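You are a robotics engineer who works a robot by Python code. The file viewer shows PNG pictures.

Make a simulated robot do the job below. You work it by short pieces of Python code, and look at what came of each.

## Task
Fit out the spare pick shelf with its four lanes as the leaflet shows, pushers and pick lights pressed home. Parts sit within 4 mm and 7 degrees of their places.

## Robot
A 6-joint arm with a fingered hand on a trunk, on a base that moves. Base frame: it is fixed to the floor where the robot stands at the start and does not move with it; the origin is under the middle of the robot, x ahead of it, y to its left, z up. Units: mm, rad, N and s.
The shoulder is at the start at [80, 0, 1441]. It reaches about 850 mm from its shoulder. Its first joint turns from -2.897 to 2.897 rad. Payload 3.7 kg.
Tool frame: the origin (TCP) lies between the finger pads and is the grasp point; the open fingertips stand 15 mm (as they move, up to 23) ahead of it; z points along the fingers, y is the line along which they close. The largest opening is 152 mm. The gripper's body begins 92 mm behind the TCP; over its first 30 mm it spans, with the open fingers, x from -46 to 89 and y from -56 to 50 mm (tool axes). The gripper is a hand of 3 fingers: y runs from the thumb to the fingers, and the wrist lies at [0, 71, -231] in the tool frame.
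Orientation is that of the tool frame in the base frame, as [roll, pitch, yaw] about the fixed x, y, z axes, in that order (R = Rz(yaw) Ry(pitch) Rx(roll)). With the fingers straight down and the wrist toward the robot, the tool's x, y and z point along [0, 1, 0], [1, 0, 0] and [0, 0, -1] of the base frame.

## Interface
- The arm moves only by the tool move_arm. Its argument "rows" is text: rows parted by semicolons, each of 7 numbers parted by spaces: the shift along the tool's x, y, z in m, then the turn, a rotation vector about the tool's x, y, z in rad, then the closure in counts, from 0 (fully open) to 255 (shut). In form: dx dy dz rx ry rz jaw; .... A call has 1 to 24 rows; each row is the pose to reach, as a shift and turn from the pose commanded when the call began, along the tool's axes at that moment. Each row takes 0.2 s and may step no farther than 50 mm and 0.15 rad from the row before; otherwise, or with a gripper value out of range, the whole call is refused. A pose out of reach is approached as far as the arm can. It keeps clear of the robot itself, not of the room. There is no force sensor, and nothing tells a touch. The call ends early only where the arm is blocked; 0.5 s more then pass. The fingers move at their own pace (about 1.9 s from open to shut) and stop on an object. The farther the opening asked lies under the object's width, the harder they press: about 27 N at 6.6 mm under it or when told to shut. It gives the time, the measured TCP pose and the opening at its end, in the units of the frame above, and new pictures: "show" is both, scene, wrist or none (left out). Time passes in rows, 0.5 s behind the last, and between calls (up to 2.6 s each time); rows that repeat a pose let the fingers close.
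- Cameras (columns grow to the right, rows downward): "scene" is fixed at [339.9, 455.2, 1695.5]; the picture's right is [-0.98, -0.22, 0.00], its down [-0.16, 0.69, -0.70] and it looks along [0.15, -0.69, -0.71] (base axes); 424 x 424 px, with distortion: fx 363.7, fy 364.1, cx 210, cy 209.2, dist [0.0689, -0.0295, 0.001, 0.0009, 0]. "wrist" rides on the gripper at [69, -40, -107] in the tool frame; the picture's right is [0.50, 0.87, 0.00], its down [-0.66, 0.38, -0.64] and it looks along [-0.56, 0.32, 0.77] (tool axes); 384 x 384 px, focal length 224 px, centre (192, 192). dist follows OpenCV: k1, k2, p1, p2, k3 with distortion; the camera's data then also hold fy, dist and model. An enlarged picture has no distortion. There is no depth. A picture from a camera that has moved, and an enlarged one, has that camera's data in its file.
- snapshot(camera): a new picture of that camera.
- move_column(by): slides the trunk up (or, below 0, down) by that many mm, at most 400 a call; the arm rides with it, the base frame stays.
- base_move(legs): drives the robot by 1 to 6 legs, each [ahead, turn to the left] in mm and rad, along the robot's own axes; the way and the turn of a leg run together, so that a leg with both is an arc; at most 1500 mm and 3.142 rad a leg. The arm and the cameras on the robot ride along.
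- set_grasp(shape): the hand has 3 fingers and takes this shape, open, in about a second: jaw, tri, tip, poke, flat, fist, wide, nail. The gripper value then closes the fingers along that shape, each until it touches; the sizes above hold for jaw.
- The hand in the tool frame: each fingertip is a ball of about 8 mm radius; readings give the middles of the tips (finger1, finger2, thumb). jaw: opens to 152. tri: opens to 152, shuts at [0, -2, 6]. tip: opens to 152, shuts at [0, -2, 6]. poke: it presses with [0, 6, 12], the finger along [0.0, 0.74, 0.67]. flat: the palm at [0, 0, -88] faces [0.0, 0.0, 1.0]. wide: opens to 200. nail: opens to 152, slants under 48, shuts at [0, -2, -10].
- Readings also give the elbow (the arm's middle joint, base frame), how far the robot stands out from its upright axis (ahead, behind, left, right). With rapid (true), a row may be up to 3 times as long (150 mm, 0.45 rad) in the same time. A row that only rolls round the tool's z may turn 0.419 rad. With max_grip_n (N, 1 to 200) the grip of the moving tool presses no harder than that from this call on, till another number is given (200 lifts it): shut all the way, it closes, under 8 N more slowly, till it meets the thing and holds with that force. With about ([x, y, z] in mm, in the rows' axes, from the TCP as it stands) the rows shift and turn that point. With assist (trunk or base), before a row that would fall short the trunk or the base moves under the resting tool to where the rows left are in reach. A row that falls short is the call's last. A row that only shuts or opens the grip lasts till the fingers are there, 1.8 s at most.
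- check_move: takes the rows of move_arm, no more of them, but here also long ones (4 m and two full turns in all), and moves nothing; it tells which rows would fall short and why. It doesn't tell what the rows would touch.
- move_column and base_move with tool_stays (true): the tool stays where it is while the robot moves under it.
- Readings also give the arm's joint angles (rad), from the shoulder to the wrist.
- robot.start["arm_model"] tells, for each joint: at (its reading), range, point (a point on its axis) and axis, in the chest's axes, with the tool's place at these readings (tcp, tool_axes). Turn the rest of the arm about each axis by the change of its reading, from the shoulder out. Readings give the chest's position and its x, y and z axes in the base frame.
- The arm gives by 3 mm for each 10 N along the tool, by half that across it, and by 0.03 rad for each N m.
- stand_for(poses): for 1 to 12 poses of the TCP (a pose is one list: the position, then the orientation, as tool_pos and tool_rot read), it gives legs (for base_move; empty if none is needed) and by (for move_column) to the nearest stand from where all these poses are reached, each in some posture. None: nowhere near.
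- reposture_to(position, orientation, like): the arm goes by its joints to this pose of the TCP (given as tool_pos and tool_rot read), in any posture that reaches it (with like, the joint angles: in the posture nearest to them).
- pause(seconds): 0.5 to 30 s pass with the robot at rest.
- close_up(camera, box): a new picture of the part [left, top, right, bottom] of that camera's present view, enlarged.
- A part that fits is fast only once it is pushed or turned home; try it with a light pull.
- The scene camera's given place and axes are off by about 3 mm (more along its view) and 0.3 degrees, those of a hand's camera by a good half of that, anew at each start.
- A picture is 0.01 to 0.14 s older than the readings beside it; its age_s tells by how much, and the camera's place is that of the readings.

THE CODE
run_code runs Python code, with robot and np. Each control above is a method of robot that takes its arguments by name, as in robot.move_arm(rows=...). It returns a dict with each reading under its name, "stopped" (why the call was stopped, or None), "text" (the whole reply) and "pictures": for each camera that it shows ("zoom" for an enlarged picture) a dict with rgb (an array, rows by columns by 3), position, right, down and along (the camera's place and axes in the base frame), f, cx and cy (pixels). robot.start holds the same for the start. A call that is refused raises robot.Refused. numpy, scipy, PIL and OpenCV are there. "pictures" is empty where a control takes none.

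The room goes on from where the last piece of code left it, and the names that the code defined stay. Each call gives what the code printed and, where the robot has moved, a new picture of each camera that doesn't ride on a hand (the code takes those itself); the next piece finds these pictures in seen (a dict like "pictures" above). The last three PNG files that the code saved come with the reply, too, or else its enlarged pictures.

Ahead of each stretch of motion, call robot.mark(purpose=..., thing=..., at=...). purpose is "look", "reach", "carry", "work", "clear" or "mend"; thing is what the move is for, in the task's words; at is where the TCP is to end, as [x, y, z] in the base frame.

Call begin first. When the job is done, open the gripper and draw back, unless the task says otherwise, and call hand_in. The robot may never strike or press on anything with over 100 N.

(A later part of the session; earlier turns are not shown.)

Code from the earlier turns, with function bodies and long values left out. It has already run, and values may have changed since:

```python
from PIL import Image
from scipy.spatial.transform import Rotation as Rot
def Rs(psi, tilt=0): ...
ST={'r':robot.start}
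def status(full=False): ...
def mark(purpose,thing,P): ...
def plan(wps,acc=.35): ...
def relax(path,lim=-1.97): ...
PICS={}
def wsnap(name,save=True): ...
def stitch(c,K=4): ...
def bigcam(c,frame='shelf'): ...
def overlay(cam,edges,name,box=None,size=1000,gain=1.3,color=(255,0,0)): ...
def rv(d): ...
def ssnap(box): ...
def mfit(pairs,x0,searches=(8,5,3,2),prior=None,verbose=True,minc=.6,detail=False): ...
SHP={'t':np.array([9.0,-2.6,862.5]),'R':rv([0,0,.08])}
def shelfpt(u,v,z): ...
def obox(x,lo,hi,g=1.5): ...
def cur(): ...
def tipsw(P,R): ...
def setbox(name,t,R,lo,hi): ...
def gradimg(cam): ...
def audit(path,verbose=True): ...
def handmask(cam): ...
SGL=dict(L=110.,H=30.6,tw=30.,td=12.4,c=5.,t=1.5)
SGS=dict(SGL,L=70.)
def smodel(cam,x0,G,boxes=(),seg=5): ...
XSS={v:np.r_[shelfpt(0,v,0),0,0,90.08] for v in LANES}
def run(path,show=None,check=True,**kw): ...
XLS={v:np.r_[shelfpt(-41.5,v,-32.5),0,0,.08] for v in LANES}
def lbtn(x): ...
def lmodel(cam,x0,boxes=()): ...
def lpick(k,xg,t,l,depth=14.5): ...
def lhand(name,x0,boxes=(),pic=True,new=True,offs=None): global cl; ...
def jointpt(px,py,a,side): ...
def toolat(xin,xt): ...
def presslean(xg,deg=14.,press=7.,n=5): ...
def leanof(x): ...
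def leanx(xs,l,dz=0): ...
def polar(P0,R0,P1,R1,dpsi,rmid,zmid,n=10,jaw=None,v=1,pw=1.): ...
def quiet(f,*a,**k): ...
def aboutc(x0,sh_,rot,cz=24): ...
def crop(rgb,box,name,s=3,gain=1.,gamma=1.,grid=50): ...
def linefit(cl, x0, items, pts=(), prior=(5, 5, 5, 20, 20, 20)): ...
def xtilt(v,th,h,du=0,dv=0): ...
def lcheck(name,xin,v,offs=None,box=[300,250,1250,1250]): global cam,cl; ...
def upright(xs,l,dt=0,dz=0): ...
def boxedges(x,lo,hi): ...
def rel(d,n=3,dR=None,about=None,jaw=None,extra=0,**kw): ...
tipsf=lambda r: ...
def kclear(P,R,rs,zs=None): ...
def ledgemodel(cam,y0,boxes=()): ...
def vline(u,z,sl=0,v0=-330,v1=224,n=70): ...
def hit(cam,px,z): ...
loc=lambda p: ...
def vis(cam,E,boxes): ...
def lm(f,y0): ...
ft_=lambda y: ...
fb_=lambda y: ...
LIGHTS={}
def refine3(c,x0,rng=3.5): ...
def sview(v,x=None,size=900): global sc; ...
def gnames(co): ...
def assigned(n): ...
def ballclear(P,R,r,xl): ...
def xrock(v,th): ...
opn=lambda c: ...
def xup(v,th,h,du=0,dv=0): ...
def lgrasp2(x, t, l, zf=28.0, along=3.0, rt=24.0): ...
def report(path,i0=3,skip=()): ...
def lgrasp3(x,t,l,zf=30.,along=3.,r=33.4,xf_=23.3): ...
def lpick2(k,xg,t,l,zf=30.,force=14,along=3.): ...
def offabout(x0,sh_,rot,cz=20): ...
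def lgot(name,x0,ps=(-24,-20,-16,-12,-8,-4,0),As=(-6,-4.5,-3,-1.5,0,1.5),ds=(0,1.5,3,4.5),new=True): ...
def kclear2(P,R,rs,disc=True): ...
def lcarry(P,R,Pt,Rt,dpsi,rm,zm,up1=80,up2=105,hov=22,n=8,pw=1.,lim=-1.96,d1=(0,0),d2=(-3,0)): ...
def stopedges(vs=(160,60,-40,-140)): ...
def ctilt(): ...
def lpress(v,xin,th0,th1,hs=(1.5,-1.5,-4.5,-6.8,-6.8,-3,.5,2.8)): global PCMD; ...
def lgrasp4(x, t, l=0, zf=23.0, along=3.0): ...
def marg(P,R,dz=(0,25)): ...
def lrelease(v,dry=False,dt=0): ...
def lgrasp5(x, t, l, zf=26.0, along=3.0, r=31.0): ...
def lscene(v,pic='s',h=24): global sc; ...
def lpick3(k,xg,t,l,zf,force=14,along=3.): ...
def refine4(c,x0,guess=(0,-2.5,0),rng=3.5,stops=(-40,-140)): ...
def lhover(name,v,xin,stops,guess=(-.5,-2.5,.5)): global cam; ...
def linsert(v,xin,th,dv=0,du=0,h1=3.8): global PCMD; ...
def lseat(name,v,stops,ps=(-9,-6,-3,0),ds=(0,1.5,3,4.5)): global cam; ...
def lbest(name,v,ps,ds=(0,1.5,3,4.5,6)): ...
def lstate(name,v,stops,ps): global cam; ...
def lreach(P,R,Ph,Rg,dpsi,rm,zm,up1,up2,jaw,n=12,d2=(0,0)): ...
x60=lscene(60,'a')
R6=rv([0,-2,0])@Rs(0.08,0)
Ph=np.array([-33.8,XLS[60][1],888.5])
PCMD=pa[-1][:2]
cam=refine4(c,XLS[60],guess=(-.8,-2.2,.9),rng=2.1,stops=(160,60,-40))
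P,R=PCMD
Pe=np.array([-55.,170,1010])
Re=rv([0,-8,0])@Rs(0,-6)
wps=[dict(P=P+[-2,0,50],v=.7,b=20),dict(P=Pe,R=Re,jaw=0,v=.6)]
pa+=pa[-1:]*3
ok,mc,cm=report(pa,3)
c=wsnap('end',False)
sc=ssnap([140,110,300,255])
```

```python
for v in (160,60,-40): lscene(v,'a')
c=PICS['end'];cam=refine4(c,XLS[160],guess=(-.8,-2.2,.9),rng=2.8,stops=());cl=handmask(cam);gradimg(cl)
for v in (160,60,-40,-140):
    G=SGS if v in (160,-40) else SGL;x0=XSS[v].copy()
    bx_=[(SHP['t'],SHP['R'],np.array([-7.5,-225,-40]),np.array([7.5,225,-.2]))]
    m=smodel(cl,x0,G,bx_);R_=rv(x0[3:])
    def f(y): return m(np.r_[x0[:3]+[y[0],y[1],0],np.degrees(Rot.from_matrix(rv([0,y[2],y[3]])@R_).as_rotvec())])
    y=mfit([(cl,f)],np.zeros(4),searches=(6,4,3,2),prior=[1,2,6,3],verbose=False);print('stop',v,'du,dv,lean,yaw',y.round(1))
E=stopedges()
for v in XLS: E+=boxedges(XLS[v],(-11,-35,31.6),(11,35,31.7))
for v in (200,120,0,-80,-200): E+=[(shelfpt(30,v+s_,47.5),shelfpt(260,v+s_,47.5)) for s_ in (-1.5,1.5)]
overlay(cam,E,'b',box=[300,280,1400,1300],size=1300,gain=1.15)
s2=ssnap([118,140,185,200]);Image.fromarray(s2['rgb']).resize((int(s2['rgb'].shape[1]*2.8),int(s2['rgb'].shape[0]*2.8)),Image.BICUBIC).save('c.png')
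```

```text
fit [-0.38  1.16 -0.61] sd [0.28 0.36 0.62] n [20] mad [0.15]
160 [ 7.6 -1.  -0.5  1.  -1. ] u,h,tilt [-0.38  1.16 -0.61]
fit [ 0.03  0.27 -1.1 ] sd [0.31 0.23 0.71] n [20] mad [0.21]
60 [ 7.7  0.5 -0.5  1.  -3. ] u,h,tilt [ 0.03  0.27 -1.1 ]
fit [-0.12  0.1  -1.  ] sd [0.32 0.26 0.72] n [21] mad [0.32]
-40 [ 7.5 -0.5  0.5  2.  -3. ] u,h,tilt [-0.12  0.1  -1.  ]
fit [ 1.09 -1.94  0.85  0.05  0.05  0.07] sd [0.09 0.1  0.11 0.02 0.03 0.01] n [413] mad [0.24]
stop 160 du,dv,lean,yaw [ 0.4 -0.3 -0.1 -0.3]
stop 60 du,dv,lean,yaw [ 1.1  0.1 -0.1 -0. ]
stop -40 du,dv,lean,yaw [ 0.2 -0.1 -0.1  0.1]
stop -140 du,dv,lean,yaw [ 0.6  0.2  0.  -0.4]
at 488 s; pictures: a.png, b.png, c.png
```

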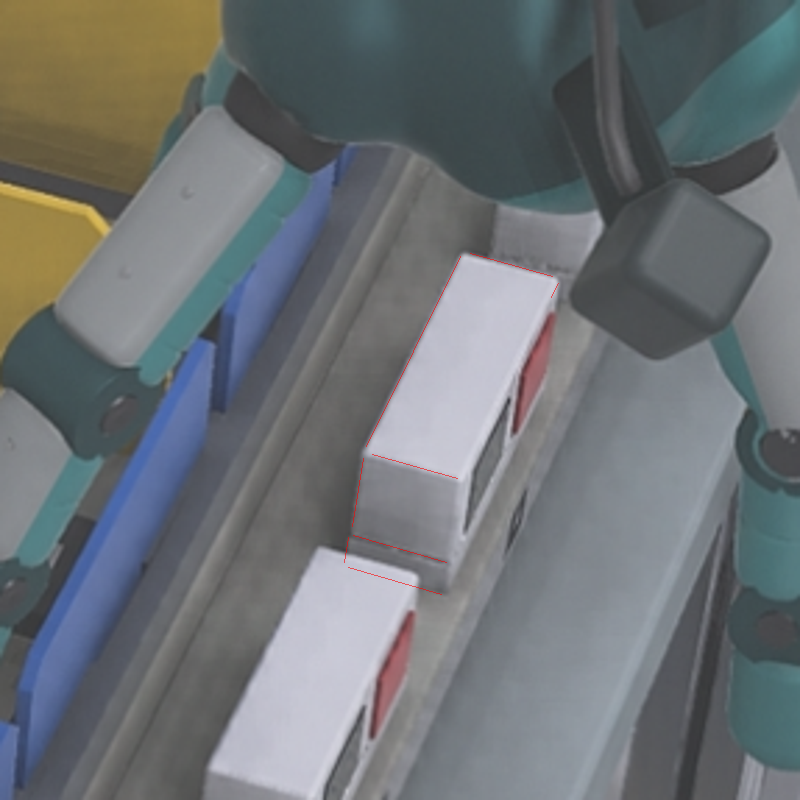

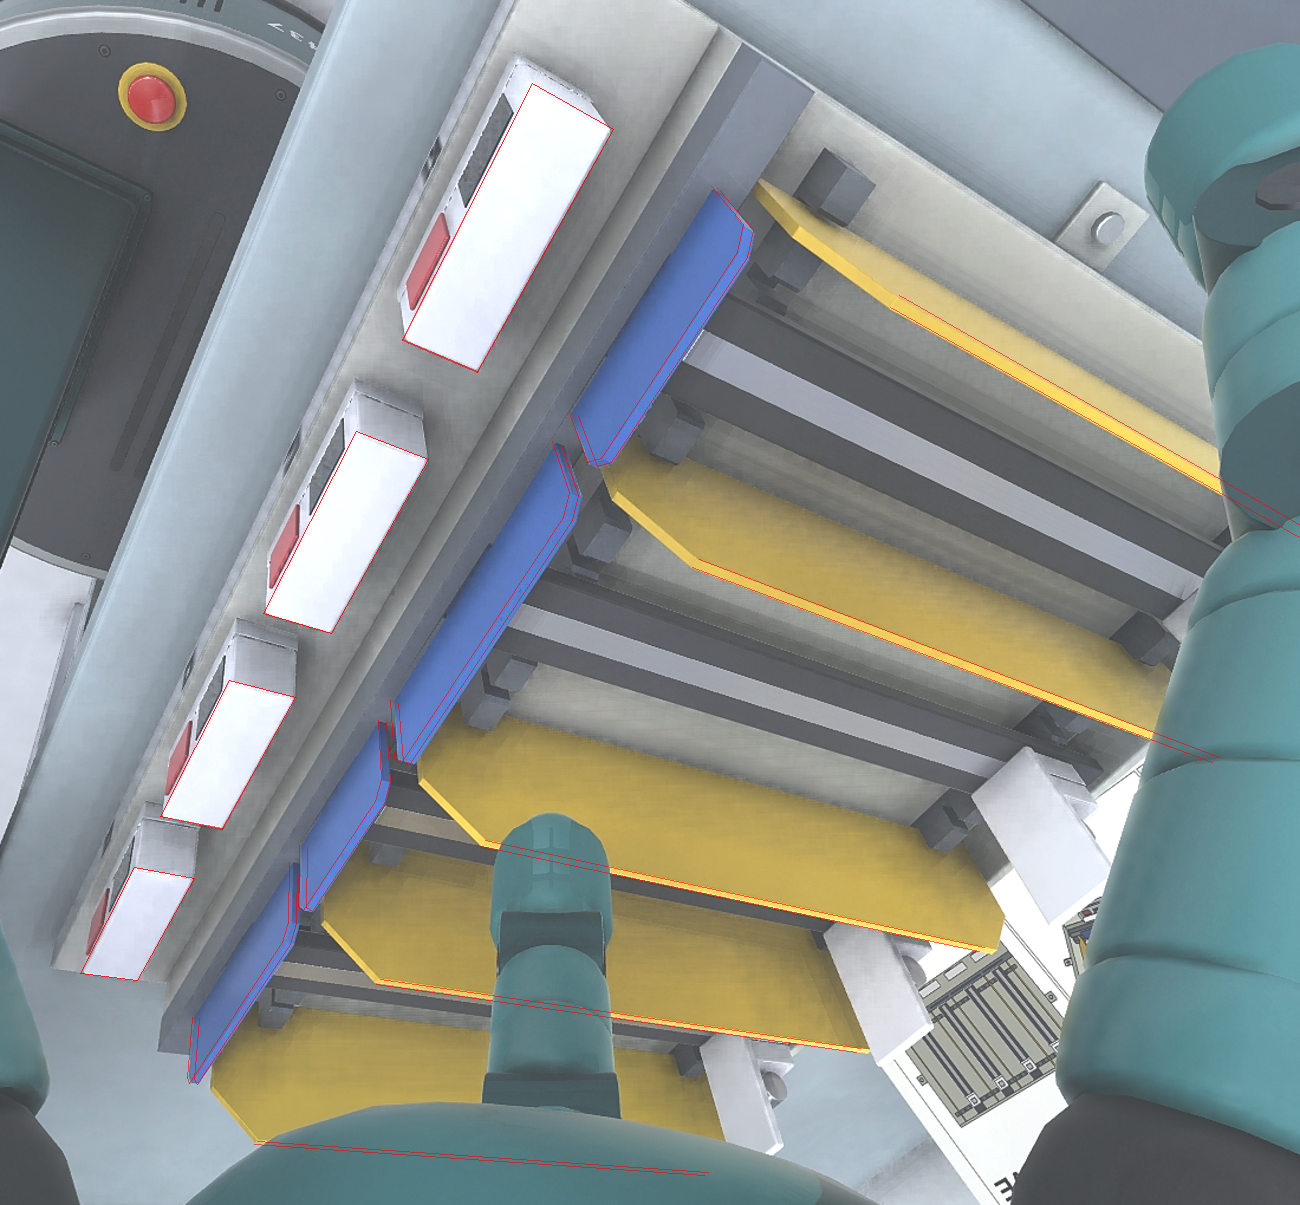

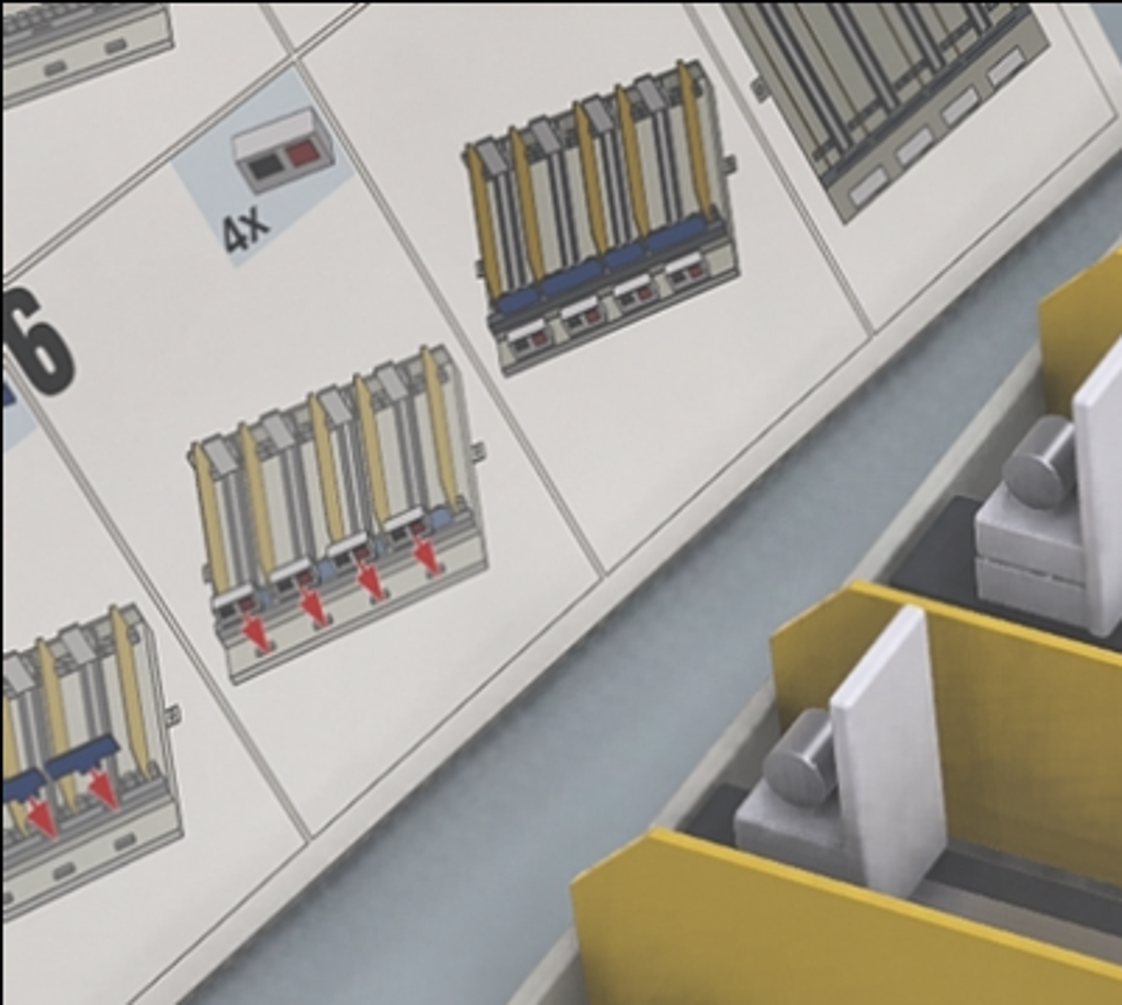

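```python
for v in (160,60,-40,-140):
    oth=[obox(XLS[w],(-12,-35,0),(11,35,32),1) for w in XLS if w!=v];m=lmodel(cl,XLS[v],oth)
    y=mfit([(cl,lambda y:m(XLS[v]+[y[0],0,y[1],0,y[2],y[3]]))],np.zeros(4),searches=(4,3,2),prior=[3,3,5,5],verbose=False);print('wrist',v,'u,h,tilt,yaw',y.round(2))
for i in range(3): quiet(lambda:None);x_=lscene(160,'a')
sview(160)
```

```text
wrist 160 u,h,tilt,yaw [ 0.24 -0.11 -0.87  0.21]
wrist 60 u,h,tilt,yaw [ 0.26  0.12 -1.1  -0.19]
wrist -40 u,h,tilt,yaw [ 0.3   0.24 -1.31 -0.11]
wrist -140 u,h,tilt,yaw [ 0.44  0.1  -1.57  0.47]
fit [-0.4   0.18 -0.15] sd [0.28 0.32 0.62] n [22] mad [0.11]
160 [ 7.6 -1.  -0.5  1.  -1. ] u,h,tilt [-0.4   0.18 -0.15]
fit [-0.37  1.35 -0.71] sd [0.28 0.29 0.62] n [23] mad [0.18]
160 [ 7.6 -1.  -0.5  1.  -1. ] u,h,tilt [-0.37  1.35 -0.71]
fit [-0.39  0.36 -0.25] sd [0.28 0.36 0.62] n [21] mad [0.11]
160 [ 7.6 -1.  -0.5  1.  -1. ] u,h,tilt [-0.39  0.36 -0.25]
at 488 s; pictures: a.png, s.png
```

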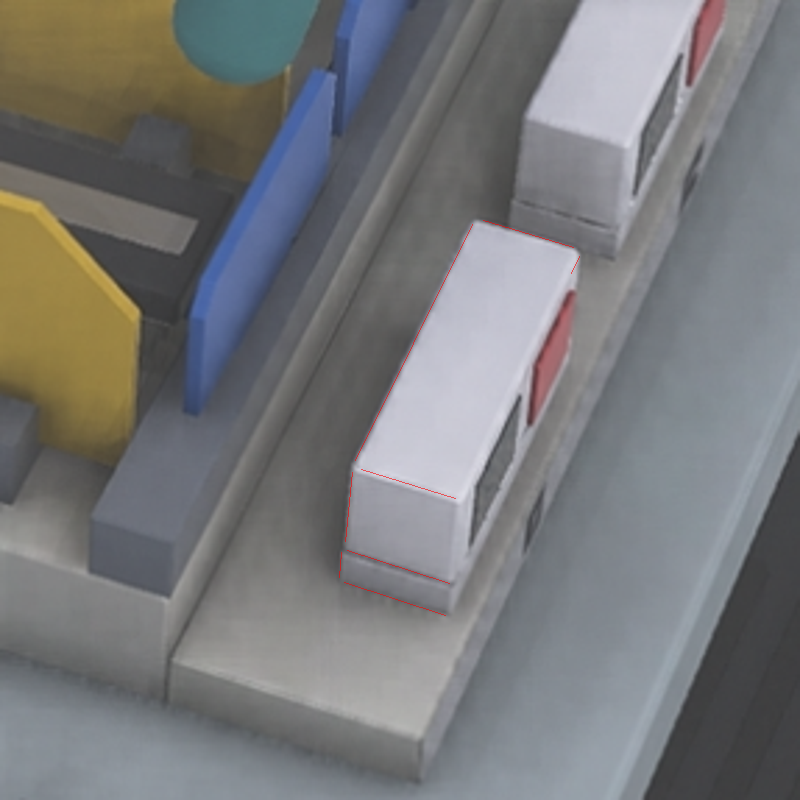

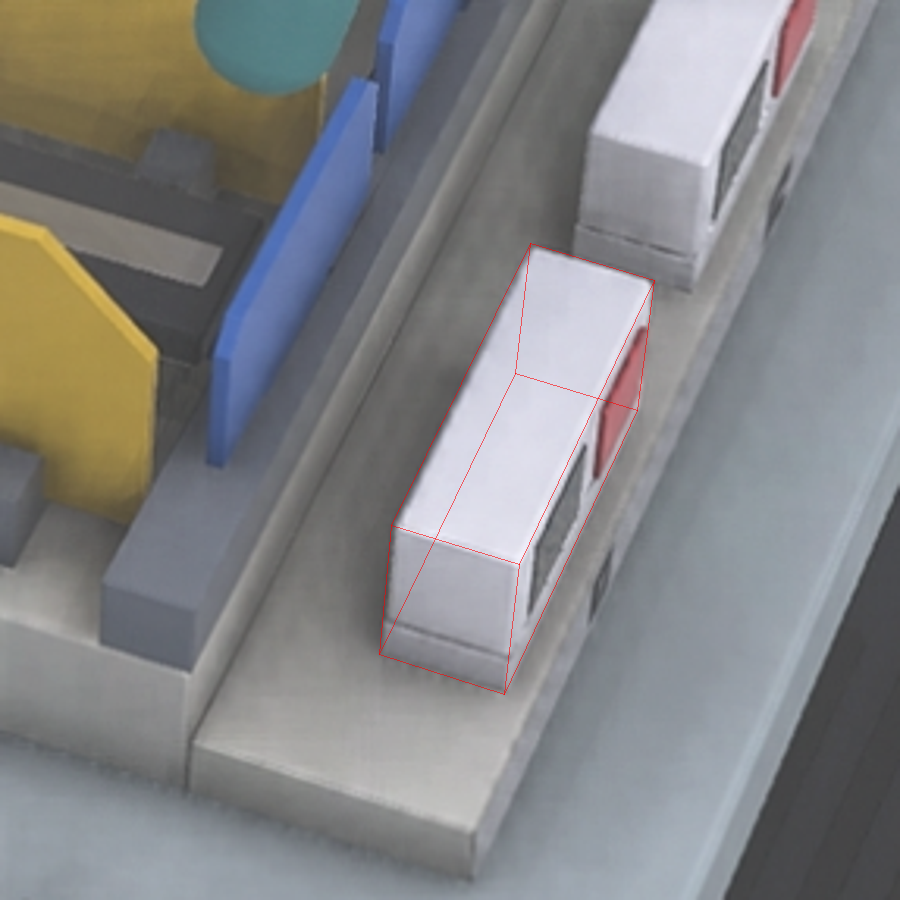

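Request:
hand_in()

```text
Handed in.
```

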